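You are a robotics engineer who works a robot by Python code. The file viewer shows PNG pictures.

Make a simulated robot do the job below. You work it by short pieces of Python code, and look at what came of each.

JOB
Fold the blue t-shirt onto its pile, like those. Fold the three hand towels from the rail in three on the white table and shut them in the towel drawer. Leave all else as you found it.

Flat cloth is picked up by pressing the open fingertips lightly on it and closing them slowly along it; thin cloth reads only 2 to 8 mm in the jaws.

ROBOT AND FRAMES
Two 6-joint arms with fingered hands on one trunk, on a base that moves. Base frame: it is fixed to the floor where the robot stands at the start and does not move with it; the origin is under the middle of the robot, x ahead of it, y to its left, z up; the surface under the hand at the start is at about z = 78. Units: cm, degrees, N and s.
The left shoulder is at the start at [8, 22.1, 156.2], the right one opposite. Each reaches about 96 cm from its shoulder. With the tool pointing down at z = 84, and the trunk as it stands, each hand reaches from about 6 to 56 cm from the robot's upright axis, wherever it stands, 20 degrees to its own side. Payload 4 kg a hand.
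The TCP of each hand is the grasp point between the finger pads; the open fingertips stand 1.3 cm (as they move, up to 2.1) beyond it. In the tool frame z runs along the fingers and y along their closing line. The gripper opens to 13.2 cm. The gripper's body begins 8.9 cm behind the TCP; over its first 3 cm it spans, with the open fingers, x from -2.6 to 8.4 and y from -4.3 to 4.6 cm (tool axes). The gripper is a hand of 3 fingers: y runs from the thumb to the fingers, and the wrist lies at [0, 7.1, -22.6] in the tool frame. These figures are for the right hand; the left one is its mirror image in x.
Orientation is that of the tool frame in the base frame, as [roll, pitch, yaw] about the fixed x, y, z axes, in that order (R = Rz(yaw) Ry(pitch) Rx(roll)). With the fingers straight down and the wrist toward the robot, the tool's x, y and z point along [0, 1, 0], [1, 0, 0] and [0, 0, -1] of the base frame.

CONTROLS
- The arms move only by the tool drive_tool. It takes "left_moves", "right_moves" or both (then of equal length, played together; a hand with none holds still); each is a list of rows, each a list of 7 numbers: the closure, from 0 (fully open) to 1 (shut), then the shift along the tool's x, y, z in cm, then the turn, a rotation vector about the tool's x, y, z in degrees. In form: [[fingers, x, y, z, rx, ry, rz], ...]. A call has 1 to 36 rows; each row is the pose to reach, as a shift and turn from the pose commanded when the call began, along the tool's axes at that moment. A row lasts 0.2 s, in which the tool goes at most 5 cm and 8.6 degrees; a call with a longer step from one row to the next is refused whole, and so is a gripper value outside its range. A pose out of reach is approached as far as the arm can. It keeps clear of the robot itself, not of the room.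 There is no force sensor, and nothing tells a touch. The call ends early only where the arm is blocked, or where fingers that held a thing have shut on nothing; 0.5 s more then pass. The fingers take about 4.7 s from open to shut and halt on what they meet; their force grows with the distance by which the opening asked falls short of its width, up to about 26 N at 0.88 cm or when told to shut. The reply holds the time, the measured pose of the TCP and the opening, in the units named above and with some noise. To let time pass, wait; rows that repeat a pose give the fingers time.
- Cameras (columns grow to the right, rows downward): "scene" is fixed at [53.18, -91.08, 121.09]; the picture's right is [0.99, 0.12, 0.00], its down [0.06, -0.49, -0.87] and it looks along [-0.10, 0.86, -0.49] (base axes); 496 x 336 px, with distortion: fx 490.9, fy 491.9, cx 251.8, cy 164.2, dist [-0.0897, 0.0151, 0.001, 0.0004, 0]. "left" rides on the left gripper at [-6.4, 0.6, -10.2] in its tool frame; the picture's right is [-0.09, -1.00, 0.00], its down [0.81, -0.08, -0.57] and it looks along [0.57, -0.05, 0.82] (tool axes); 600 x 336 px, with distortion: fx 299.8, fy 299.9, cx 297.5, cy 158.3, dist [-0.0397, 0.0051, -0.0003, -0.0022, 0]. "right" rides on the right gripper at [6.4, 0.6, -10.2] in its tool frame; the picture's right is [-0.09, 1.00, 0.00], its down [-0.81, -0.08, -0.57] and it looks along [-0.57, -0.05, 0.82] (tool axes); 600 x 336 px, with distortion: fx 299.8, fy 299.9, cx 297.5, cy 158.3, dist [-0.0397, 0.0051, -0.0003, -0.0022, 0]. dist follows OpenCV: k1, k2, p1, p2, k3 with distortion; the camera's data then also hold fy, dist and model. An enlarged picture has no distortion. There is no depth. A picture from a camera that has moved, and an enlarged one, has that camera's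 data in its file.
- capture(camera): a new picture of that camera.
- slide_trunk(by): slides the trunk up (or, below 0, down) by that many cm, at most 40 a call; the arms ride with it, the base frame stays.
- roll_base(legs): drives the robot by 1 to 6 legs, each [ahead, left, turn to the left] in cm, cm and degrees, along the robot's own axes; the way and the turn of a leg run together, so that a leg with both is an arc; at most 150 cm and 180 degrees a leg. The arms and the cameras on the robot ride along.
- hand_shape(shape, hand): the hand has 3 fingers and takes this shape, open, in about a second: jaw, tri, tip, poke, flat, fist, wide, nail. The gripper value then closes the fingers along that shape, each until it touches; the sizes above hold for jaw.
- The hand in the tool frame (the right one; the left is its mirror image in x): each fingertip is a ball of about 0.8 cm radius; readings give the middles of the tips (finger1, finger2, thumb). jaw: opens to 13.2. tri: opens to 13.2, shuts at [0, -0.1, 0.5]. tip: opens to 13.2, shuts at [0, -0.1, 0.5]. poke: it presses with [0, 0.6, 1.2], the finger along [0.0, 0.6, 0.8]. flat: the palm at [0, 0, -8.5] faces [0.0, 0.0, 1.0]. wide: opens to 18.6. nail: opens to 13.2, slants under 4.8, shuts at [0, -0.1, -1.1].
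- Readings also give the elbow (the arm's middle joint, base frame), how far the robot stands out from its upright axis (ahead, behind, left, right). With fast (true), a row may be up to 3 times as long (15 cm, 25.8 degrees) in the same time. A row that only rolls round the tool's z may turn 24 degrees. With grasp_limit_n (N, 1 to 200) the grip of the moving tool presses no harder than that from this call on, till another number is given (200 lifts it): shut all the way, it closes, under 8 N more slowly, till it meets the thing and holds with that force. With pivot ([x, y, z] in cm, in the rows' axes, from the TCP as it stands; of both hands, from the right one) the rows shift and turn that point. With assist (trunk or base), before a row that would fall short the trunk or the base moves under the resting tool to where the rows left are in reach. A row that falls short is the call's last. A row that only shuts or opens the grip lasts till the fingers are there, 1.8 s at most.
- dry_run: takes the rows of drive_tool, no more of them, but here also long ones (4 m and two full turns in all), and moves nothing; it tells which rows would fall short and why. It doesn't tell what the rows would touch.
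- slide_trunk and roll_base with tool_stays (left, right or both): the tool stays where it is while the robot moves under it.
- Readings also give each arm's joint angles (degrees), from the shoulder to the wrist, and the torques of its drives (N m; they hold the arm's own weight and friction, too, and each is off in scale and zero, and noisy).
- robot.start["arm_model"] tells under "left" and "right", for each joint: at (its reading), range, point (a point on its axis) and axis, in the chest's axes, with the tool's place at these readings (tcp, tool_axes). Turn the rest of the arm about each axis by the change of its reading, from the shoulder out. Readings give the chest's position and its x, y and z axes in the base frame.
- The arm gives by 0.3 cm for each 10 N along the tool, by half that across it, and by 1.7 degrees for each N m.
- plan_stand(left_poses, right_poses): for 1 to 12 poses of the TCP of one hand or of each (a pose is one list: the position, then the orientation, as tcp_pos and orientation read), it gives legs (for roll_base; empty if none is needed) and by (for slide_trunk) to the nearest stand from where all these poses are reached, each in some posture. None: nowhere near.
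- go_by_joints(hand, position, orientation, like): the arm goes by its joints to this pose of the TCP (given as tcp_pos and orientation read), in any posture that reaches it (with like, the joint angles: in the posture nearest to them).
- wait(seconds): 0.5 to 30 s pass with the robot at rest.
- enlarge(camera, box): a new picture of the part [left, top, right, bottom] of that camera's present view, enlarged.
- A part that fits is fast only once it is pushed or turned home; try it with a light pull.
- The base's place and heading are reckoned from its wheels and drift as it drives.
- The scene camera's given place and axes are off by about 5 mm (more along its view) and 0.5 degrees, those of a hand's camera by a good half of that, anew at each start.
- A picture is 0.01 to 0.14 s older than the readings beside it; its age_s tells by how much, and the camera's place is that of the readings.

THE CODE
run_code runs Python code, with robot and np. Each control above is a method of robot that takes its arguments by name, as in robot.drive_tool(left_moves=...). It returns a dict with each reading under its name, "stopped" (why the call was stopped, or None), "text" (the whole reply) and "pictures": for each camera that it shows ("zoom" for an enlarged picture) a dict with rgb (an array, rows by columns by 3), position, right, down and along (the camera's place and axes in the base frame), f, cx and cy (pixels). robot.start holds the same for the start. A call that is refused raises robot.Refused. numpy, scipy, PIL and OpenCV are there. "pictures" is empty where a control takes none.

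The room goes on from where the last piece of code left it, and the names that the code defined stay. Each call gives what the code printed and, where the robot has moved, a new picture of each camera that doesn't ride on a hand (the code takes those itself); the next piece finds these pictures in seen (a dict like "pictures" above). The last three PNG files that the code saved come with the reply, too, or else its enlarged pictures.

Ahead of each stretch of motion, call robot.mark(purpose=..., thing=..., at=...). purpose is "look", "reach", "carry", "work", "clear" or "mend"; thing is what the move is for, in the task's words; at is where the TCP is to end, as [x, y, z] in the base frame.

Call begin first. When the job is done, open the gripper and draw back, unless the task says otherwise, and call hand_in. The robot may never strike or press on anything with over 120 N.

Request:
begin()

```text
The code runs in /workdir/runs/start0.
t: 0.0
left_tcp_pos: [56.67, -3.68, 95.91]
left_orientation: [-179.9, -0.1, 89.9]
left_finger_gap: 13.19
left_shape: jaw
left_fingertips: [[-1.21, 7.44, 0.52], [1.16, 7.41, 0.5], [-0.01, -7.51, 0.35]]
left_joint angles: [-24.8, 46.6, 0.0, 24.9, 16.4, -108.0, 24.6]
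left_joint torques: [1.09, 22.95, 0.98, 6.05, 0.31, -0.53, -0.27]
left_elbow: [35.1, 9.6, 133.1]
right_tcp_pos: [43.67, -52.21, 92.49]
right_orientation: [-180.0, 0.0, 90.0]
right_finger_gap: 13.19
right_shape: jaw
right_fingertips: [[1.18, 7.36, 0.47], [-1.16, 7.45, 0.45], [-0.04, -7.51, 0.39]]
right_joint angles: [35.2, 23.5, 0.0, 59.3, -24.1, -115.1, -39.2]
right_joint torques: [-0.35, 14.68, -0.15, 6.44, -0.31, -0.46, 0.03]
right_elbow: [23.1, -32.7, 123.3]
trunk travel left (down, up): [-81.4, 2.6]
robot x, y, heading: [0.05, 0.32, 0.0]
stands out: [70.0, 29.0, 31.0, 58.0]
chest position: [0.47, -0.24, 156.15]
chest axes: [[1.0, 0.0, -0.003], [0.0, 1.0, 0.0015], [0.003, -0.0015, 1.0]]
at 0 s; pictures: scene
```

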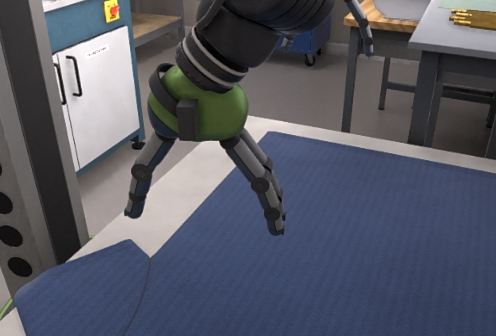

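```python
from PIL import Image
import json
print(robot.start.keys())
print(robot.start['arm_model'])
def save(p,name,scale=1):
    im=Image.fromarray(p['rgb'])
    if scale!=1: im=im.resize((int(im.width*scale),int(im.height*scale)),Image.LANCZOS)
    im.save(name)
P={}
for c in ['left','right','scene']:
    r=robot.capture(camera=c)
    p=r['pictures'][c]; P[c]=p
    print(c,{k:v for k,v in p.items() if k!='rgb'})
    save(p,c+'.png',2)
print(r['text'])
```

```text
dict_keys(['stopped', 'text', 't', 'left_tcp_pos', 'left_orientation', 'left_finger_gap', 'left_shape', 'left_fingertips', 'left_joint angles', 'left_joint torques', 'left_elbow', 'right_tcp_pos', 'right_orientation', 'right_finger_gap', 'right_shape', 'right_fingertips', 'right_joint angles', 'right_joint torques', 'right_elbow', 'trunk travel left (down, up)', 'robot x, y, heading', 'stands out', 'chest position', 'chest axes', 'pictures', 'arm_model'])
{'left': {'at': [-24.81, 46.55, 0.0, 24.94, 16.41, -108.01, 24.64], 'range': [[-107.0, 107.0], [-66.0, 124.0], [0.0, 0.0], [2.0, 147.0], [-164.0, 164.0], [-115.0, 115.0], [-172.0, 172.0]], 'point': [[7.5, 22.34, 10.36], [7.53, 22.32, 0.0], [14.97, 18.88, -7.71], [34.68, 9.77, -22.93], [43.03, 5.91, -29.97], [63.07, -3.35, -37.28], [58.6, -3.36, -42.67]], 'axis': [[-0.003, 0.0015, 1.0], [-0.4195, -0.9077, 0.0001], [0.0, 0.0, 0.0], [-0.4195, -0.9077, 0.0001], [-0.8617, 0.3983, 0.3143], [-0.3218, -0.908, 0.2683], [0.6394, 0.0005, 0.7688]], 'slides': [False, False, False, False, False, False, False], 'tcp': [56.1, -3.39, -59.88], 'tool_axes': [[0.0015, 1.0, -0.0019], [1.0, -0.0015, 0.0044], [0.0043, -0.0019, -1.0]]}, 'right': {'at': [35.25, 23.54, 0.0, 59.34, -24.13, -115.07, -39.18], 'range': [[-107.0, 107.0], [-66.0, 124.0], [0.0, 0.0], [2.0, 147.0], [-164.0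, 164.0], [-115.0, 115.0], [-172.0, 172.0]], 'point': [[7.5, -21.83, 10.43], [7.53, -21.85, 0.07], [11.23, -24.45, -10.23], [22.71, -32.55, -32.73], [31.21, -38.55, -37.82], [50.06, -51.87, -40.63], [45.59, -51.89, -46.01]], 'axis': [[0.003, -0.0015, -1.0], [-0.5771, -0.8167, -0.0005], [0.0, 0.0, 0.0], [-0.5771, -0.8167, -0.0005], [0.8107, -0.5728, -0.1207], [-0.4865, -0.7739, 0.4054], [-0.6385, -0.0018, -0.7696]], 'slides': [False, False, False, False, False, False, False], 'tcp': [43.12, -51.93, -63.23], 'tool_axes': [[0.0004, 1.0, -0.0027], [1.0, -0.0004, 0.0056], [0.0056, -0.0027, -1.0]]}}
left {'position': array([ 57.29, -10.13, 106.06]), 'right': array([-0.9958, -0.0911,  0.0027]), 'down': array([-0.0728,  0.8141,  0.576 ]), 'along': array([-0.0546,  0.5735, -0.8173]), 'f': 299.8, 'cx': 297.5, 'cy': 158.3, 'fy': 299.9, 'dist': array([-0.0397,  0.0051, -0.0003, -0.0022,  0.    ]), 'model': 'radial', 'age_s': 0.074}
right {'position': array([ 44.27, -45.86, 102.62]), 'right': array([ 0.9957, -0.0934, -0.0015]), 'down': array([-0.0755, -0.8147,  0.575 ]), 'along': array([-0.0549, -0.5723, -0.8182]), 'f': 299.8, 'cx': 297.5, 'cy': 158.3, 'fy': 299.9, 'dist': array([-0.0397,  0.0051, -0.0003, -0.0022,  0.    ]), 'model': 'radial', 'age_s': 0.097}
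scene {'position': array([ 53.18, -91.08, 121.09]), 'right': array([0.993 , 0.1184, 0.    ]), 'down': array([ 0.0582, -0.488 , -0.8709]), 'along': array([-0.1031,  0.8648, -0.4915]), 'f': 490.9, 'cx': 251.8, 'cy': 164.2, 'fy': 491.9, 'dist': array([-0.0897,  0.0151,  0.001 ,  0.0004,  0.    ]), 'model': 'radial', 'age_s': 0.079}
taken
at 0 s; pictures: left.png, right.png, scene.png
```

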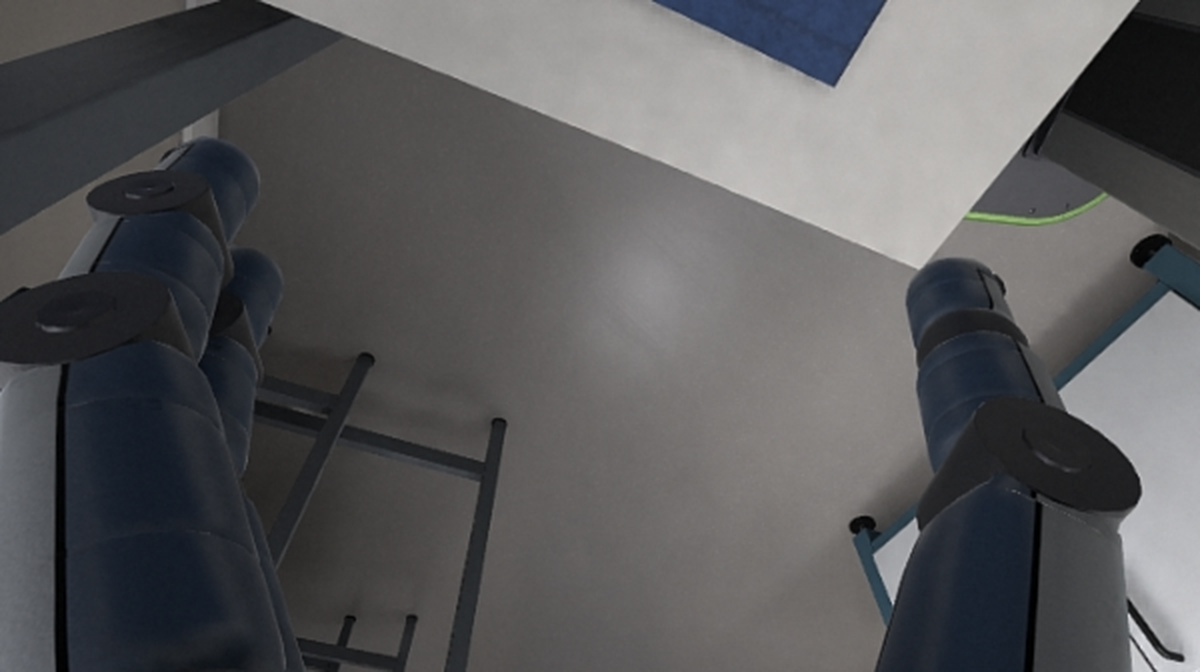

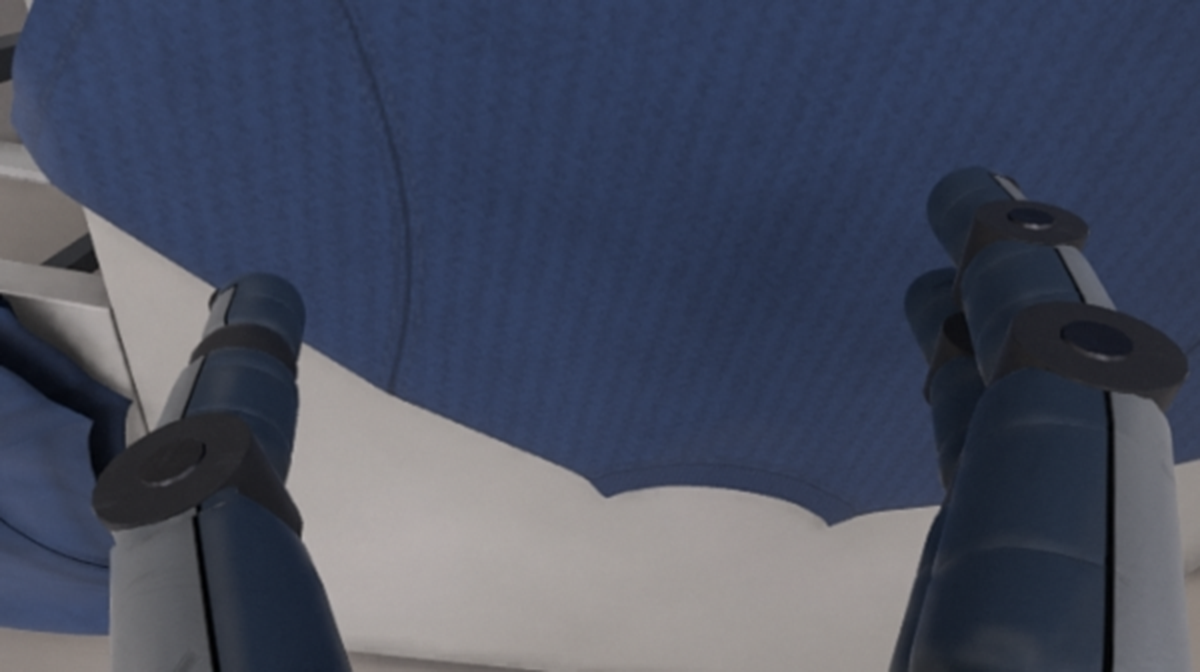

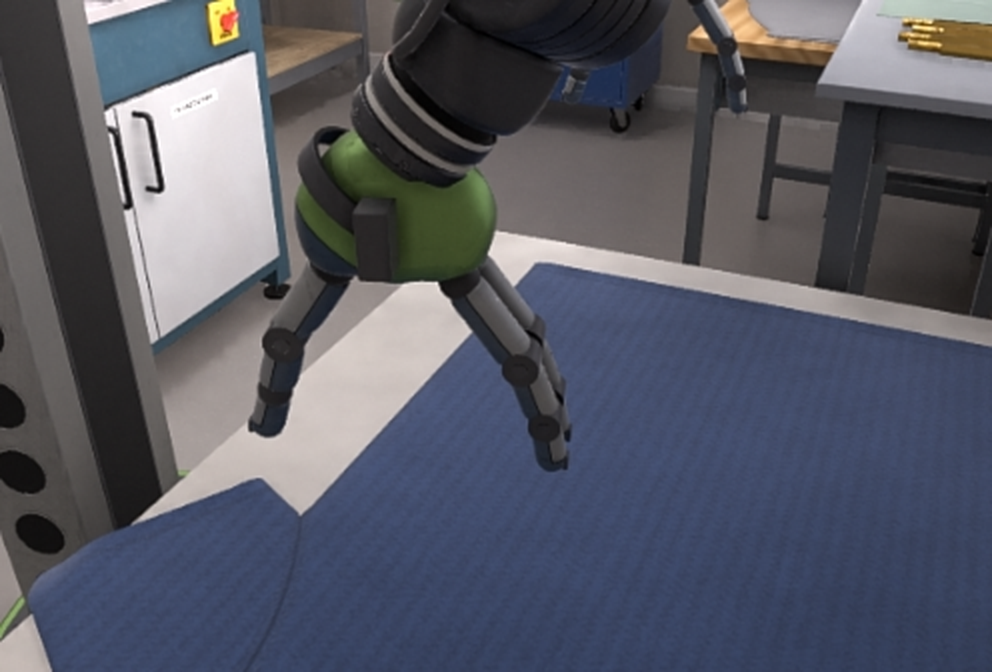

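```python
import cv2
from scipy.spatial.transform import Rotation as Rot
np.set_printoptions(precision=2,suppress=True,linewidth=160)
def Kof(p): return np.array([[p['f'],0,p['cx']],[0,p.get('fy',p['f']),p['cy']],[0,0,1.]])
def Dof(p): return np.array(p['dist'],float) if p.get('dist') is not None else np.zeros(5)
def Rof(p): return np.array([p['right'],p['down'],p['along']],float)
def ray(p,uv):
    uv=np.array(uv,float).reshape(-1,1,2)
    n=cv2.undistortPoints(uv,Kof(p),Dof(p)).reshape(-1,2)
    d=np.c_[n,np.ones(len(n))]@Rof(p)
    return d/np.linalg.norm(d,axis=1,keepdims=True)
def onz(p,uv,z=78):
    d=ray(p,uv); o=np.array(p['position'],float)
    t=(z-o[2])/d[:,2]
    return o+d*t[:,None]
def proj(p,X):
    X=np.array(X,float).reshape(-1,3)
    c=(X-np.array(p['position']))@Rof(p).T
    z=c[:,2]; zz=np.where(z>1e-3,z,1e-3)
    x=c[:,0]/zz;y=c[:,1]/zz
    k1,k2,p1,p2,k3=Dof(p); r2=x*x+y*y
    s=1+k1*r2+k2*r2*r2+k3*r2**3
    xd=x*s+2*p1*x*y+p2*(r2+2*x*x); yd=y*s+p1*(r2+2*y*y)+2*p2*x*y
    K=Kof(p)
    uv=np.c_[xd*K[0,0]+K[0,2],yd*K[1,1]+K[1,2]]
    uv[(z<=1e-3)|(r2>3)]=-1e4
    return uv
def tri(obs):
    A=np.zeros((3,3));b=np.zeros(3)
    for p,uv in obs:
        d=ray(p,uv)[0];M=np.eye(3)-np.outer(d,d);A+=M;b+=M@np.array(p['position'])
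    X=np.linalg.solve(A,b)
    return X,[float(np.linalg.norm(np.cross(ray(p,uv)[0],X-np.array(p['position'])))) for p,uv in obs]
def ortho(ps,z,xr,yr,s=6,name=None,grid=10,O=(0,0),ang=0):
    # picture: up = +x, left = +y in frame (O,ang)
    xs=np.arange(xr[1],xr[0],-1/s);ys=np.arange(yr[1],yr[0],-1/s)
    X,Y=np.meshgrid(xs,ys,indexing='ij')
    c,sn=np.cos(np.radians(ang)),np.sin(np.radians(ang))
    W=np.c_[O[0]+c*X.ravel()-sn*Y.ravel(),O[1]+sn*X.ravel()+c*Y.ravel(),np.full(X.size,z)]
    out=np.zeros(X.shape+(3,),np.uint8)
    for p in ps:
        uv=proj(p,W).astype(np.float32)
        h,w=p['rgb'].shape[:2]
        m=((uv[:,0]>=0)&(uv[:,0]<w-1)&(uv[:,1]>=0)&(uv[:,1]<h-1)).reshape(X.shape)
        im=cv2.remap(np.ascontiguousarray(p['rgb']),uv[:,0].reshape(X.shape),uv[:,1].reshape(X.shape),cv2.INTER_CUBIC)
        out[m]=im[m]
    if grid:
        ov=out.copy()
        for x in np.arange(np.ceil(xr[0]/grid)*grid,xr[1],grid):
            r=int(round((xr[1]-x)*s));cv2.line(ov,(0,r),(out.shape[1],r),(255,255,0),1)
        for y in np.arange(np.ceil(yr[0]/grid)*grid,yr[1],grid):
            r=int(round((yr[1]-y)*s));cv2.line(ov,(r,0),(r,out.shape[0]),(255,255,0),1)
        out=cv2.addWeighted(out,0.75,ov,0.25,0)
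        for x in np.arange(np.ceil(xr[0]/grid)*grid,xr[1],grid):
            r=int(round((xr[1]-x)*s));cv2.putText(out,'%d'%x,(2,r-2),0,0.4,(255,60,60),1)
        for y in np.arange(np.ceil(yr[0]/grid)*grid,yr[1],grid):
            r=int(round((yr[1]-y)*s));cv2.putText(out,'%d'%y,(r+2,12),0,0.4,(255,60,60),1)
    if name: Image.fromarray(out).save(name)
    return out
P0=dict(P)
ortho([P['scene'],P['left'],P['right']],78,(-20,110),(-130,20),6,'o.png')
print(onz(P['left'],[[417,43],[459,134],[130,2],[570,0]]))
print(onz(P['scene'],[[269,131],[150,258],[130,239],[249,116]]))
print(tri([(P['left'],[417,43]),(P['scene'],[269,131])]))
print(onz(P['right'],[[303,248],[415,262],[196,196],[42,103],[60,160]]))
```

```text
[[45.71 -4.21 78.  ]
 [38.    4.72 78.  ]
 [71.01 -5.32 78.  ]
 [33.4  -9.21 78.  ]]
[[ 45.99  -1.26  78.  ]
 [ 33.6  -42.25  78.  ]
 [ 29.56 -38.64  78.  ]
 [ 41.03   5.7   78.  ]]
(array([46.3 , -4.53, 79.55]), [0.051514447985561505, 0.051514447985571525])
[[ 42.02 -77.08  78.  ]
 [ 56.81 -81.55  78.  ]
 [ 30.97 -67.12  78.  ]
 [ 20.1  -54.83  78.  ]
 [ 18.28 -61.05  78.  ]]
at 0 s; pictures: o.png
```

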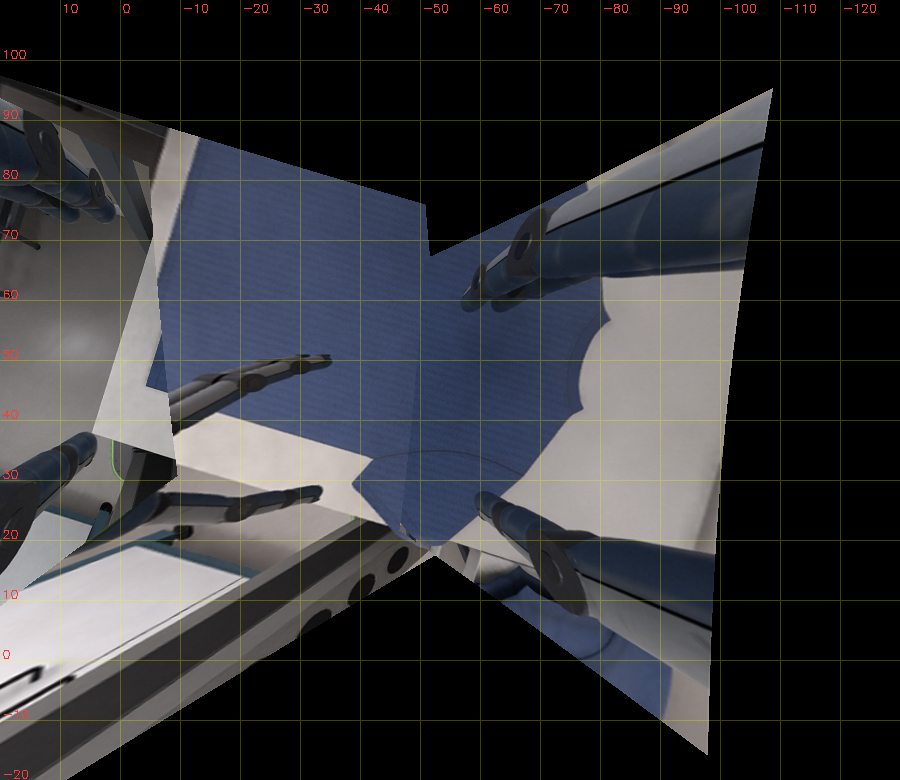

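```python
from scipy.spatial.transform import Slerp
from scipy.optimize import least_squares
AM=robot.start['arm_model']
S=dict(robot.start)
def R_of(o): return Rot.from_euler('xyz',o,degrees=True).as_matrix()
def eul(R): return Rot.from_matrix(R).as_euler('xyz',degrees=True)
def Rz(a): return Rot.from_euler('z',a,degrees=True).as_matrix()
def Rax(ax,a):
    ax=np.array(ax,float);return Rot.from_rotvec(ax/np.linalg.norm(ax)*np.radians(a)).as_matrix()
IDX=[0,1,3,4,5,6]
def _rod(k,a):
    K=np.array([[0,-k[2],k[1]],[k[2],0,-k[0]],[-k[1],k[0],0]]);return np.eye(3)+np.sin(a)*K+(1-np.cos(a))*K@K
def fk(h,q,full=False):
    m=AM[h];R=np.eye(3);t=np.zeros(3);pts=[];axs=[]
    for i in IDX:
        ax=np.array(m['axis'][i]);ax=ax/np.linalg.norm(ax);p=np.array(m['point'][i])
        pts.append(R@p+t);axs.append(R@ax)
        Ri=_rod(ax,np.radians(q[i]-m['at'][i]));ti=p-Ri@p
        t=R@ti+t;R=R@Ri
    P_=R@np.array(m['tcp'])+t;RR=R@np.array(m['tool_axes']).T
    return (P_,RR,np.array(pts),np.array(axs)) if full else (P_,RR)
def chest(s=None):
    s=s or S
    return np.array(s['chest position']),np.array(s['chest axes']).T
def ik(h,p,R,q0,ch=None,it=60):
    cp,cR=ch if ch is not None else chest()
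    pl=cR.T@(np.array(p)-cp);Rl=cR.T@R
    q=np.array(q0,float);rg=np.array(AM[h]['range'])
    for k in range(it):
        P_,RR,pts,axs=fk(h,q,True)
        e=np.r_[pl-P_,20*Rot.from_matrix(Rl@RR.T).as_rotvec()]
        if np.linalg.norm(e)<0.02:break
        J=np.array([np.r_[np.cross(a,P_-pp),20*a] for a,pp in zip(axs,pts)]).T
        dq=np.linalg.solve(J.T@J+1.0*np.eye(6),J.T@e)
        dq=np.degrees(dq);n=np.abs(dq).max()
        if n>15:dq*=15/n
        q[IDX]+=dq;q=np.clip(q,rg[:,0],rg[:,1])
    return q,np.linalg.norm(e)
def margin(h,q):
    rg=np.array(AM[h]['range'])[IDX];return float(np.min(np.minimum(q[IDX]-rg[:,0],rg[:,1]-q[IDX])))
for h in ['left','right']:
    p,R=fk(h,S[h+'_joint angles']);cp,cR=chest();print(cR@p+cp,eul(cR@R))
CMD={h:[np.array(S[h+'_tcp_pos']),R_of(S[h+'_orientation']),0.0] for h in ['left','right']}
def upd(r):
    global S
    S.update({k:v for k,v in r.items() if k not in('pictures',)})
def meas(h): return np.array(S[h+'_tcp_pos']),R_of(S[h+'_orientation'])
def sync(hs=('left','right')):
    for h in hs: CMD[h][0],CMD[h][1]=meas(h)
def status():
    print('t',S['t'],'stopped',S.get('stopped'),'base',S['robot x, y, heading'],'chest z',S['chest position'][2])
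    for h in ['left','right']:
        print(' ',h,S[h+'_tcp_pos'],S[h+'_orientation'],'gap',S[h+'_finger_gap'],'q',S[h+'_joint angles'],'cmd-meas',CMD[h][0]-meas(h)[0])
z1=robot.enlarge(camera='right',box=[0,40,180,336]);save(z1['pictures']['zoom'],'z1.png')
print({k:v for k,v in z1['pictures']['zoom'].items() if k!='rgb'},z1['pictures']['zoom']['rgb'].shape)
z2=robot.enlarge(camera='scene',box=[0,0,248,168]);save(z2['pictures']['zoom'],'z2.png')
z3=robot.enlarge(camera='scene',box=[248,0,496,168]);save(z3['pictures']['zoom'],'z3.png')
```

```text
[56.42 -3.55 96.13] [179.9    0.05  89.89]
[ 43.37 -51.99  92.66] [179.92  -0.03  90.03]
{'position': array([ 44.27, -45.86, 102.62]), 'right': array([ 1.  , -0.09, -0.  ]), 'down': array([-0.08, -0.81,  0.57]), 'along': array([-0.05, -0.57, -0.82]), 'f': 322.7, 'cx': 368.0, 'cy': 131.9, 'age_s': 0.097} (332, 600, 3)
at 0 s; pictures: z1.png, z2.png, z3.png
```

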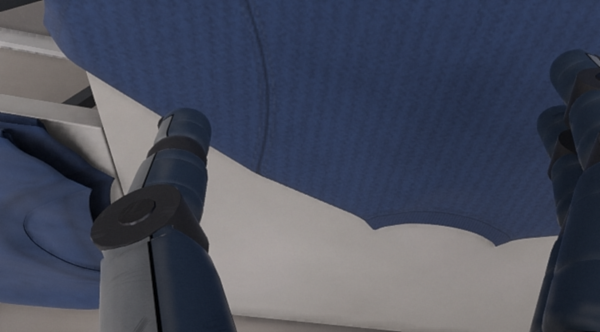

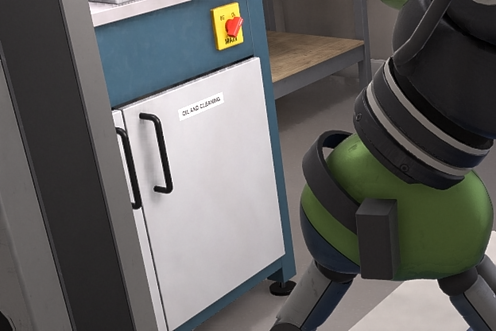

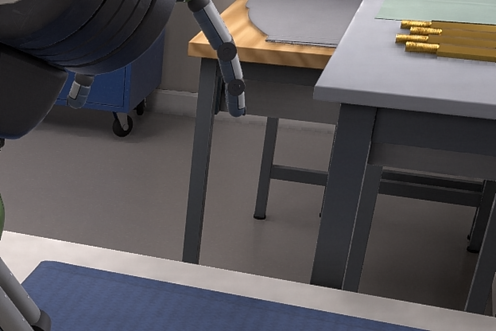

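```python
CAMP={'left':np.array([-6.4,0.6,-10.2]),'right':np.array([6.4,0.6,-10.2])}
CAMR={h:Rof(P0[h])@R_of(robot.start[h+'_orientation']) for h in ['left','right']}  # rows right,down,along in tool axes
def interp(a,b,n,ease=False):
    sl=Slerp([0,1],Rot.from_matrix([a[1],b[1]]))
    out=[]
    for i in range(1,n+1):
        u=i/n
        out.append([a[0]+(b[0]-a[0])*u,sl(u).as_matrix(),a[2]+(b[2]-a[2])*u])
    return out
def nsteps(a,b,v=4.5,w=8.0,g=0.05):
    d=np.linalg.norm(b[0]-a[0]);an=np.degrees(Rot.from_matrix(a[1].T@b[1]).magnitude())
    return max(1,int(np.ceil(max(d/v,an/w,abs(b[2]-a[2])/g if g else 0)-1e-6)))
def W(p=None,R=None,g=None): return [None if p is None else np.array(p,float),R,g]
def path(segs,v=4.5,w=8.0,g=0.06,start=None):
    # segs: list of dicts {'left':W,'right':W,'v':..,'n':..}
    cur={h:list((start or CMD)[h]) for h in ['left','right']}
    hs=[h for h in ['left','right'] if any(h in s for s in segs)]
    out={h:[] for h in hs}
    for s in segs:
        tg={h:[cur[h][i] if (h not in s or s[h][i] is None) else s[h][i] for i in range(3)] for h in hs}
        n=max([nsteps(cur[h],tg[h],s.get('v',v),s.get('w',w),s.get('g',g)) for h in hs]+[s.get('n',1)])
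        for h in hs:
            out[h]+=interp(cur[h],tg[h],n);cur[h]=tg[h]
    return out
def check(pt,ch=None,q0=None,verbose=True):
    res={}
    for h,L in pt.items():
        q=np.array((q0 or {}).get(h,S[h+'_joint angles']));worst=0;mm=999;mj=0;bad=[]
        for i,(p,R,g) in enumerate(L):
            q2,e=ik(h,p,R,q,ch);worst=max(worst,e);mm=min(mm,margin(h,q2));mj=max(mj,np.abs(q2-q).max());q=q2
            if e>0.5:bad.append(i)
        if verbose: print(h,'rows',len(L),'worst err %.2f margin %.0f maxstep %.0f'%(worst,mm,mj),'end q',q.round(0),'bad',bad)
        res[h]=(worst,mm,mj,q)
    return res
def rows_of(L,c):
    return [[float(np.clip(g,0,1))]+[float(x) for x in c[1].T@(p-c[0])]+[float(x) for x in np.degrees(Rot.from_matrix(c[1].T@R).as_rotvec())] for p,R,g in L]
def run(pt,quiet=False,**kw):
    n=len(next(iter(pt.values())));i=0
    while i<n:
        j=min(n,i+36)
        # keep the turn of one call under 170 degrees
        for h,L in pt.items():
            for k in range(i,j):
                if np.degrees(Rot.from_matrix(CMD[h][1].T@L[k][1]).magnitude())>165: j=min(j,max(k,i+1));break
        args={h+'_moves':rows_of(L[i:j],CMD[h]) for h,L in pt.items()}
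        r=robot.drive_tool(**args,**kw);upd(r)
        for h,L in pt.items(): CMD[h]=[L[j-1][0].copy(),L[j-1][1].copy(),L[j-1][2]]
        if r['stopped']:
            print('STOPPED',r['stopped']);print(r['text']);sync(list(pt.keys()));return r
        for h in pt:
            if np.linalg.norm(CMD[h][0]-meas(h)[0])>1.5:
                print('OFF',h,CMD[h][0]-meas(h)[0]);print(r['text']);return r
        i=j
    if not quiet: status()
    return r
def dry(pt):
    r=robot.dry_run(**{h+'_moves':rows_of(L[:36],CMD[h]) for h,L in pt.items()});print(r['text']);return r
LOG=[]
def cap(*cs,scale=2,sv=True):
    out=[]
    for c in cs:
        p=robot.capture(camera=c)['pictures'][c];P[c]=p;LOG.append((c,p));out.append(p)
        if sv: save(p,c+'.png',scale)
        print('pic',len(LOG)-1,c,p['position'],p['along'])
    return out
def lookR(h,d,roll):
    d=np.array(d,float);d/=np.linalg.norm(d)
    a=np.array([1.,0,0]) if abs(d[0])<0.9 else np.array([0,1.,0])
    r=a-d*(a@d);r/=np.linalg.norm(r);r=Rax(d,roll)@r
    C=np.array([r,np.cross(d,r),d])
    return Rot.from_matrix(C.T@CAMR[h]).as_matrix()
def findlook(h,cam,tgt,q0=None,ch=None,top=4):
    q0=np.array(q0 if q0 is not None else S[h+'_joint angles']);res=[]
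    for roll in range(-180,180,15):
        R=lookR(h,np.array(tgt,float)-np.array(cam),roll);p=np.array(cam)-R@CAMP[h]
        q,e=ik(h,p,R,q0,ch)
        if e<0.3 and margin(h,q)>3: res.append((np.degrees(Rot.from_matrix(CMD[h][1].T@R).magnitude()),roll,p,R,q))
    res.sort(key=lambda a:a[0])
    for a in res[:top]: print(h,'turn %.0f roll %d'%a[:2],a[2],eul(a[3]),a[4].round(0))
    return res
a=findlook('right',(42,-60,135),(10,-95,70))
b=findlook('left',(62,-15,138),(60,-40,79))
```

```text
right turn 83 roll -75 [ 36.68 -64.98 125.39] [-137.93  -43.56  135.47] [  35.   37.    0.   68.  -88. -106. -148.]
right turn 98 roll -90 [ 36.66 -65.11 125.48] [-138.93  -52.36  148.36] [  33.   32.    0.   76.  -86.  -97. -160.]
right turn 130 roll 135 [ 37.59 -65.7  125.33] [134.   -28.64 -21.47] [  50.   14.    0.  124.    8. -110.   68.]
right turn 145 roll 150 [ 37.48 -65.76 125.42] [131.17 -37.14 -32.07] [ 46.  10.   0. 125.  -0. -97.  79.]
left turn 58 roll 165 [ 61.79 -20.23 127.14] [-174.67   57.08  104.83] [ -21.   43.    0.   66.   72. -110.   38.]
left turn 62 roll 150 [ 61.93 -20.17 127.11] [-165.69   54.14  126.06] [ -22.   37.    0.   76.   72. -100.   52.]
left turn 68 roll 135 [ 62.05 -20.09 127.07] [-159.59   49.65  144.69] [-24.  33.   0.  85.  68. -89.  66.]
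left turn 77 roll 120 [ 62.15 -19.97 127.02] [-156.29   44.25  160.92] [-26.  29.   0.  92.  60. -79.  81.]
at 0 s; pictures: none, as the robot has not moved
```

```python
def optlook(h,tgt,zmin,q0=None,ch=None,mind=0,box=None,seeds=6,wdir=1.0):
    q0=np.array(q0 if q0 is not None else S[h+'_joint angles']);cp,cR=ch if ch is not None else chest()
    rg=np.array(AM[h]['range'])[IDX];tgt=np.array(tgt,float)
    def pose(x):
        q=q0.copy();q[IDX]=x;p,R=fk(h,q);return cR@p+cp,cR@R,q
    def f(x):
        p,R,q=pose(x);c=p+R@CAMP[h];al=R@CAMR[h][2];d=tgt-c;dist=np.linalg.norm(d);d/=dist
        r=list((al-d)*300*wdir)+[max(0,zmin-c[2])*5,max(0,mind-dist)*5]+list((x-q0[IDX])*np.array([1,1,1,.6,.6,.5])*0.3)
        if box is not None: r+=list(np.maximum(0,np.array(box[0])-p)*5)+list(np.maximum(0,p-np.array(box[1]))*5)
        return r
    best=None;rs=np.random.RandomState(0)
    for s in range(seeds):
        x0=np.clip(q0[IDX]+(rs.randn(6)*30 if s else 0),rg[:,0]+9,rg[:,1]-9)
        o=least_squares(f,x0,bounds=(rg[:,0]+8,rg[:,1]-8))
        if best is None or o.cost<best.cost:best=o
    p,R,q=pose(best.x);R=Rot.from_matrix(R).as_matrix()
    print(h,'tcp',p,'eul',eul(R),'q',q.round(0),'cam',p+R@CAMP[h],'along',R@CAMR[h][2],'right',R@CAMR[h][0])
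    return p,R,q
a=optlook('right',(5,-95,70),130)
b=optlook('left',(60,-40,79),135)
pt=path([{'right':W(a[0],a[1]),'left':W(b[0],b[1])}]);check(pt);dry(pt)
```

```text
right tcp [ 23.12 -74.84 119.21] eul [-149.78  -30.78  119.58] q [  56.   41.    0.   60.  -75. -107. -129.] cam [ 27.47 -71.06 129.8 ] along [-0.33 -0.35 -0.88] right [ 0.66  0.58 -0.48]
left tcp [ 57.25 -33.18 123.18] eul [168.87  43.29  73.71] q [ -36.   62.    0.   31.   49. -107.   17.] cam [ 56.56 -30.6  134.94] along [ 0.06 -0.17 -0.98] right [-0.99  0.08 -0.08]
left rows 10 worst err 0.85 margin 0 maxstep 6 end q [ -36.   62.    0.   31.   50. -107.   17.] bad [2, 3, 4]
right rows 10 worst err 3.85 margin 0 maxstep 10 end q [  56.   41.    0.   60.  -75. -107. -129.] bad [0, 1, 2, 3, 4, 5, 6]
left hand would fall short: row 3, 4, 5, 6, 7, 8 (row 3: joint 5 at its end (1 is at the shoulder); short by 3.1 cm and 3.0 degrees; another posture of the arm reaches the last pose; with assist the robot looks for a place from which the rows are in reach)
right hand would fall short: row 1, 2, 3, 4, 5, 6, 7, 8, 9, 10 (row 1: joint 5 at its end (1 is at the shoulder); short by 3.5 cm and 5.0 degrees; another posture of the arm reaches the last pose; with assist the robot looks for a place from which the rows are in reach)
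left fingertips at the last pose, as now bent (base frame): [[64.0, -35.3, 124.9], [64.5, -33.6, 123.3], [49.6, -32.1, 122.0]]
right fingertips at the last pose, as now bent (base frame): [[26.8, -68.9, 116.4], [27.8, -70.7, 115.2], [18.0, -79.5, 122.3]]
at 0 s; pictures: scene
```

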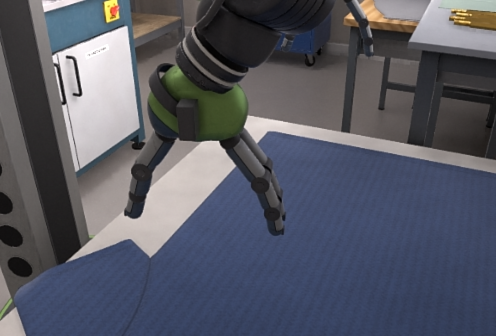

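```python
def jpath(goals,v=4.5,w=8.0,gs=None,ch=None,q0=None,g0=None,nmin=1):
    cp,cR=ch if ch is not None else chest();hs=list(goals)
    qs={h:np.array((q0 or {}).get(h,S[h+'_joint angles']),float) for h in hs}
    # start from the commanded pose, so that the model's offset does not matter
    for h in hs:
        if not(q0 and h in q0): qs[h],_=ik(h,CMD[h][0],CMD[h][1],qs[h],ch)
    n=nmin
    while True:
        out={};ok=True
        for h in hs:
            L=[];p,R=fk(h,qs[h]);prev=[cR@p+cp,Rot.from_matrix(cR@R).as_matrix(),0]
            ga=(g0 or {}).get(h,CMD[h][2]);gb=(gs or {}).get(h,ga)
            for i in range(1,n+1):
                p,R=fk(h,qs[h]+(np.array(goals[h])-qs[h])*i/n);cur=[cR@p+cp,Rot.from_matrix(cR@R).as_matrix(),ga+(gb-ga)*i/n]
                if nsteps(prev,cur,v,w,0)>1: ok=False
                L.append(cur);prev=cur
            out[h]=L
        if ok:return out
        n+=1
a=optlook('right',(5,-95,70),128,box=([36,-62,100],[70,-30,150]))
b=optlook('left',(60,-35,79),135,box=([40,-22,100],[70,10,150]))
pt=jpath({'right':a[2],'left':b[2]});check(pt);r=dry(pt)
```

```text
right tcp [ 60.53 -62.1  120.25] eul [131.73  -3.17 -15.47] q [  27.   43.    0.   69.   -8. -107.   76.] cam [ 68.22 -56.75 127.83] along [-0.67 -0.41 -0.62] right [-0.31 -0.6   0.74]
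left tcp [ 65.88 -22.09 123.64] eul [-169.78   49.87  106.69] q [ -22.   61.    0.   29.   64. -107.   25.] cam [ 67.19 -18.08 134.93] along [-0.12 -0.29 -0.95] right [-0.96 -0.21  0.19]
right rows 16 worst err 0.00 margin 1 maxstep 8 end q [  27.   43.    0.   69.   -8. -107.   76.] bad []
left rows 16 worst err 0.01 margin 8 maxstep 8 end q [ -22.   61.    0.   29.   64. -107.   25.] bad []
every row is in reach
left fingertips at the last pose, as now bent (base frame): [[73.1, -21.9, 123.6], [72.7, -20.4, 121.8], [58.3, -23.3, 124.4]]
right fingertips at the last pose, as now bent (base frame): [[59.9, -67.3, 125.6], [57.5, -66.7, 125.5], [62.0, -57.6, 114.5]]
at 0 s; pictures: scene
```

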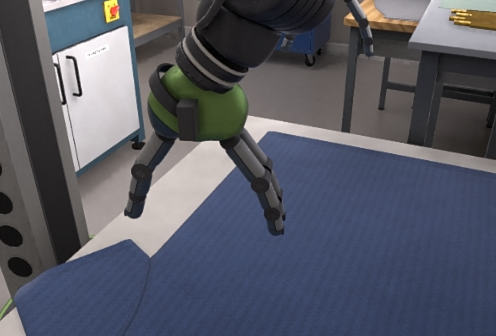

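```python
robot.mark(purpose='look',thing='blue t-shirt, piles, rail and towel drawer',at=list(map(float,a[0])))
run(pt)
cap('left','right')
```

```text
t 4.8 stopped None base [0.05, 0.32, 0.0] chest z 156.15
  left [65.58, -21.89, 123.86] [-169.9, 50.1, 106.6] gap 13.19 q [-21.8, 56.8, 0.0, 37.6, 65.7, -108.9, 28.7] cmd-meas [ 0.3  -0.2  -0.22]
  right [60.41, -61.96, 120.41] [131.8, -3.1, -15.4] gap 13.19 q [27.1, 41.9, 0.0, 71.6, -7.7, -108.5, 75.8] cmd-meas [ 0.12 -0.14 -0.16]
pic 0 left [ 66.86 -17.9  135.12] [-0.12 -0.29 -0.95]
pic 1 right [ 68.09 -56.68 127.92] [-0.67 -0.41 -0.61]
at 5 s; pictures: scene, left.png, right.png
```

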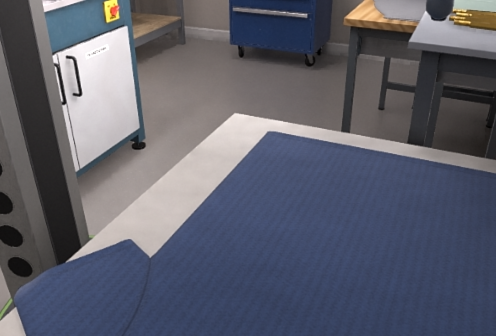

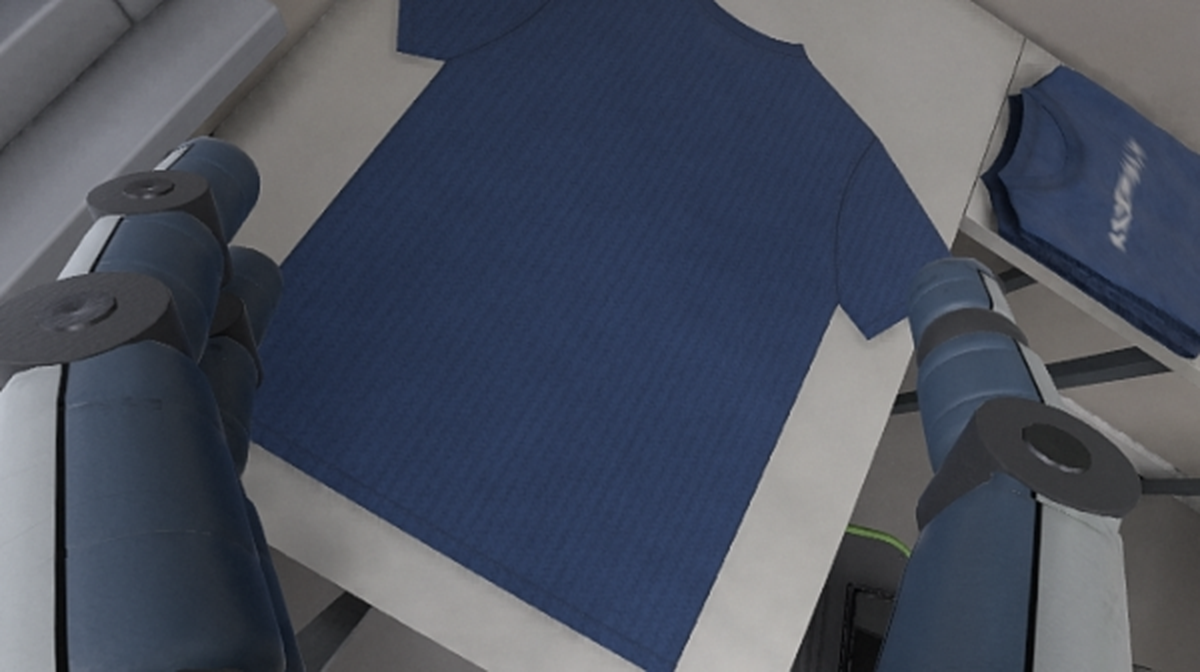

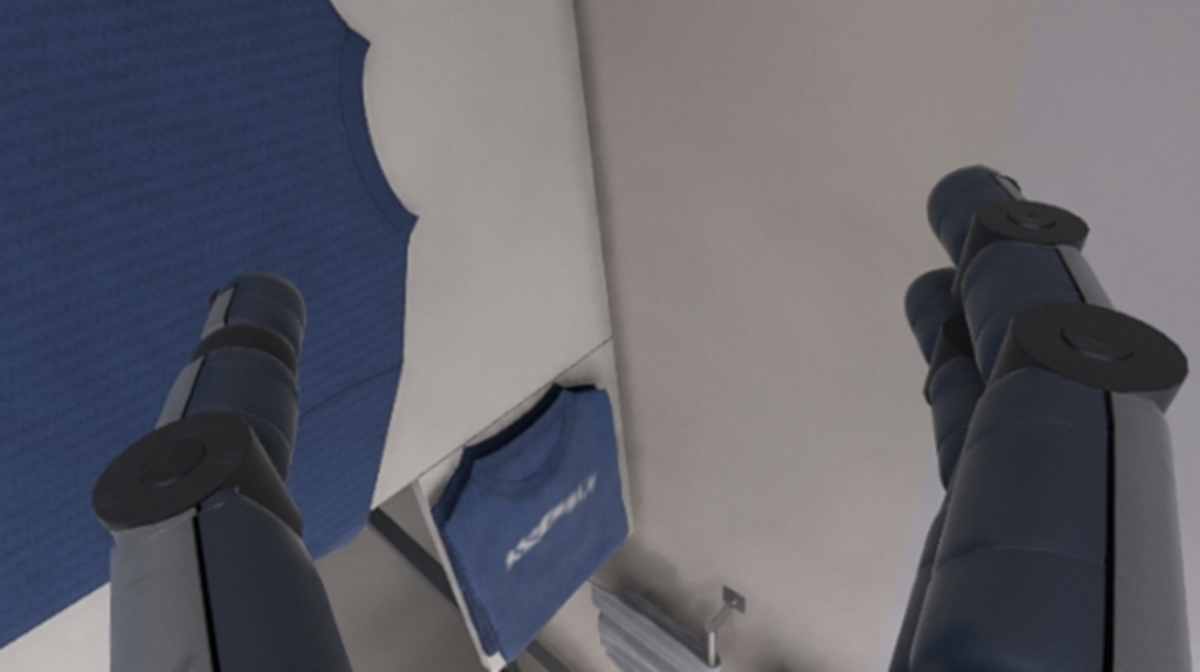

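```python
L1,R1=LOG[0][1],LOG[1][1]
S1=seen['scene']
print('hem near',tri([(P0['left'],[417,43]),(S1,[269,131])]))
print('armpit',tri([(L1,[419.5,152.5]),(S1,[150,258])]))
print('sleeve low',tri([(L1,[434,169.5]),(S1,[130,239])]))
print('collar near',tri([(L1,[401,22]),(R1,[209,108]),(P0['right'],[303,248])]))
print('collar far',tri([(R1,[185,21]),(P0['right'],[415,262])]))
print('table corner',tri([(P0['left'],[459,134]),(S1,[235,114])]))
print('pile c1',tri([(L1,[531,33]),(R1,[303,195])]))
print('pile collar',tri([(L1,[511,45]),(R1,[283,195])]))
print('pile c2',tri([(L1,[599,179]),(R1,[252,329])]))
print('wing corner',tri([(L1,[512,19]),(R1,[305,169])]))
print('wing corner2',tri([(L1,[481,108]),(R1,[208,240])]))
ortho([S1,R1,L1],79.3,(-50,120),(-110,20),6,'o.png')
z=robot.enlarge(camera='right',box=[190,160,400,336])['pictures']['zoom'];save(z,'z1.png',2);ZR1=z
z=robot.enlarge(camera='left',box=[450,10,600,190])['pictures']['zoom'];save(z,'z2.png',2);ZL1=z
```

```text
hem near (array([46.3 , -4.53, 79.55]), [0.051514447985561505, 0.051514447985571525])
armpit (array([ 33.95, -43.27,  78.93]), [0.06665262598714265, 0.06665262598715994])
sleeve low (array([ 30.28, -40.21,  79.29]), [0.01454280531571788, 0.014542805315718674])
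collar near (array([ 42.02, -75.73,  79.09]), [0.08591202869182148, 0.07809312485977052, 0.10321918841604093])
collar far (array([ 56.32, -80.35,  78.89]), [0.0828191138408155, 0.08281911384079309])
table corner (array([38.31,  4.4 , 78.77]), [0.1784184444688196, 0.17841844446883545])
pile c1 (array([  6.54, -83.82,  82.15]), [0.006639141055163651, 0.006639141055170672])
pile collar (array([ 11.2 , -79.36,  80.55]), [0.12032710395314578, 0.12032710395313125])
pile c2 (array([-16.76, -49.94,  79.88]), [0.8246573181010343, 0.8246573181010298])
wing corner (array([  9.41, -89.88,  79.18]), [0.0016783888885260867, 0.0016783888884957384])
wing corner2 (array([ 18.35, -59.27,  78.63]), [0.112176985411517, 0.11217698541152812])
at 5 s; pictures: o.png, z1.png, z2.png
```

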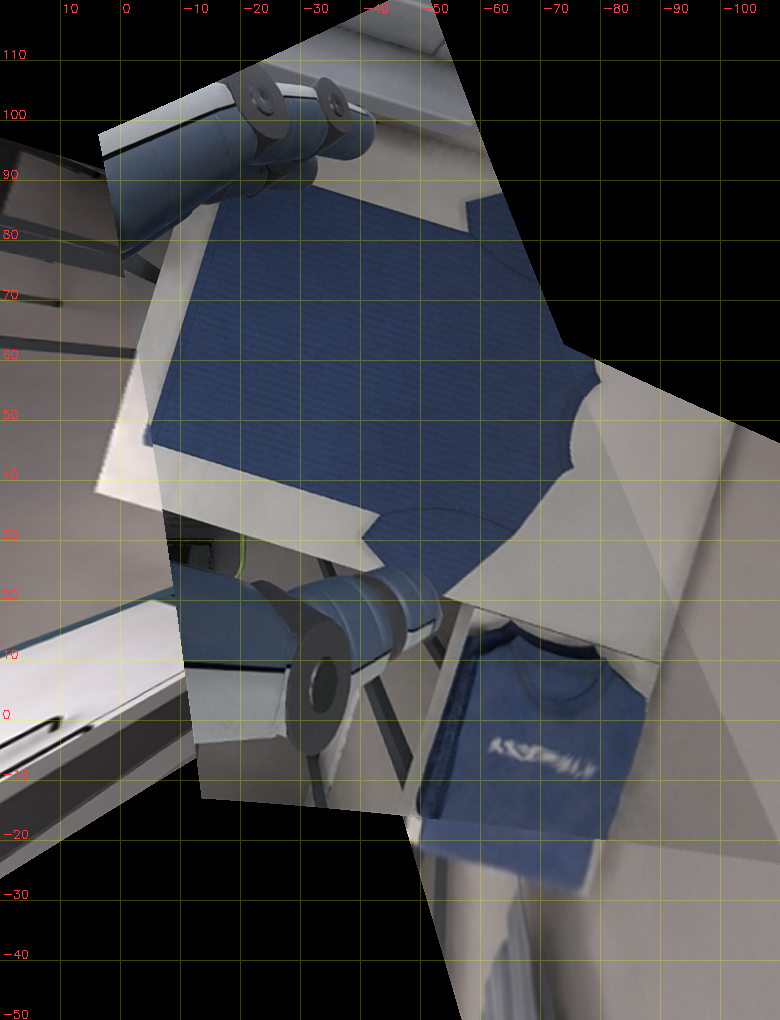

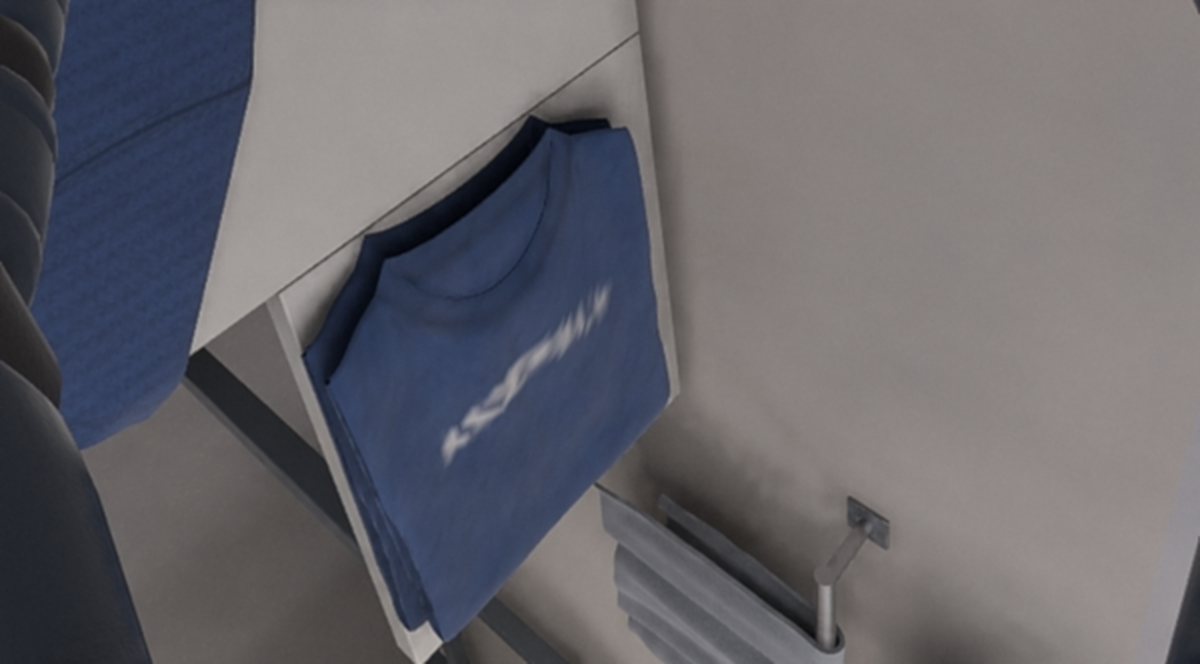

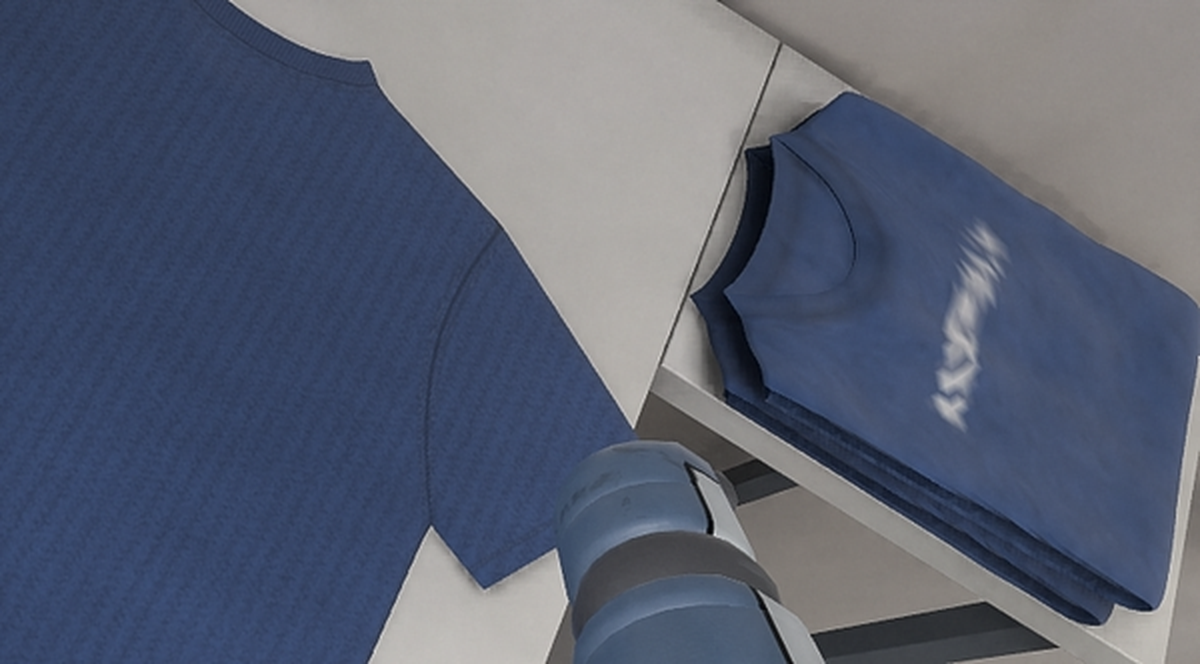

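```python
e=onz(L1,[[402,333],[481,108],[510,20]],78.8);print(e)
e2=onz(S1,[[235,114],[90,238]],78.8);print(e2)
c0=np.array([38.3,4.4]);d=np.array([9.41,-89.88])-c0;print(np.degrees(np.arctan2(d[1],d[0]))+90,np.linalg.norm(d))
TA=-17.0
def T2B(u,v=None,z=None):
    if v is None: 
        a=np.array(u,float);u,v,z=a[...,0],a[...,1],a[...,2]
    c,s=np.cos(np.radians(TA)),np.sin(np.radians(TA))
    return np.stack([c*np.array(u)-s*np.array(v),s*np.array(u)+c*np.array(v),np.array(z,float)+0*np.array(u)],-1)
def B2T(X):
    X=np.array(X,float);return X@Rz(TA)
ortho([R1,S1,L1],79.1,(-10,120),(-95,25),8,'o.png',grid=5,ang=TA)
ortho([R1,L1],82,(-5,45),(-95,-45),16,'o2.png',grid=5,ang=TA)
print(B2T(onz(L1,[[338,334],[127,221],[419.5,152.5],[434,169.5],[438,68],[401,22],[221,30],[199,25]],79.1)))
print(B2T(onz(R1,[[185,21],[209,108],[200,184]],79.1)))
print(B2T([[38.3,4.4,78.8],[9.41,-89.88,79],[18.35,-59.27,78.6],[46.3,-4.53,79.5]]))
```

```text
[[ 33.48  -7.41  78.8 ]
 [ 18.64 -59.07  78.8 ]
 [  9.7  -89.73  78.8 ]]
[[ 38.15   4.6   78.8 ]
 [ 24.32 -40.13  78.8 ]]
-17.036513327307816 98.60705096492848
[[ 45.46   8.19  79.1 ]
 [ 87.     9.41  79.1 ]
 [ 45.12 -31.38  79.1 ]
 [ 40.64 -29.7   79.1 ]
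 [ 49.02 -53.98  79.1 ]
 [ 62.25 -60.08  79.1 ]
 [ 95.07 -31.72  79.1 ]
 [ 99.35 -30.04  79.1 ]]
[[ 77.32 -60.34  79.1 ]
 [ 62.29 -60.22  79.1 ]
 [ 48.73 -53.76  79.1 ]]
[[ 35.34  15.41  78.8 ]
 [ 35.28 -83.2   79.  ]
 [ 34.88 -51.32  78.6 ]
 [ 45.6    9.2   79.5 ]]
at 5 s; pictures: o.png, o2.png
```

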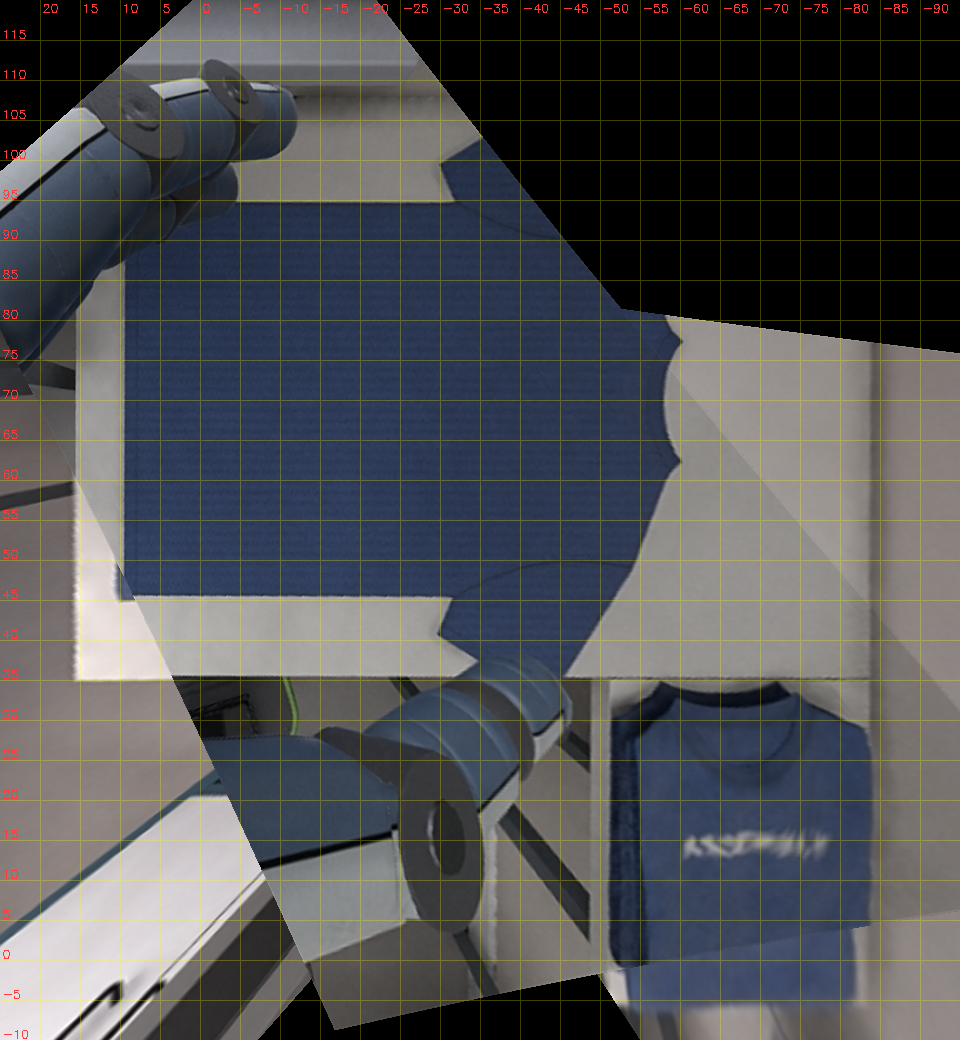

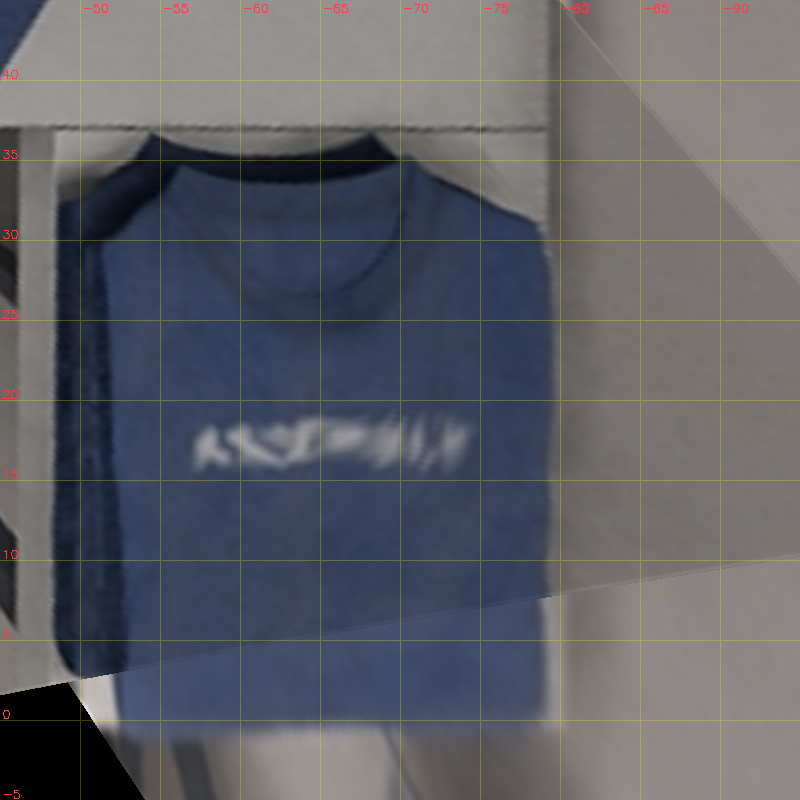

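```python
z=robot.enlarge(camera='left',box=[380,170,600,336])['pictures']['zoom'];save(z,'z1.png',2)
z=robot.enlarge(camera='left',box=[0,0,220,130])['pictures']['zoom'];save(z,'z2.png',2)
o1=ortho([P0['left']],0,(-40,140),(-60,120),4,None,grid=10,ang=TA)
o2=ortho([L1],0,(-40,140),(-60,120),4,None,grid=10,ang=TA)
Image.fromarray(np.hstack([o1,o2])).save('o.png')
```

```text
at 5 s; pictures: z1.png, z2.png, o.png
```

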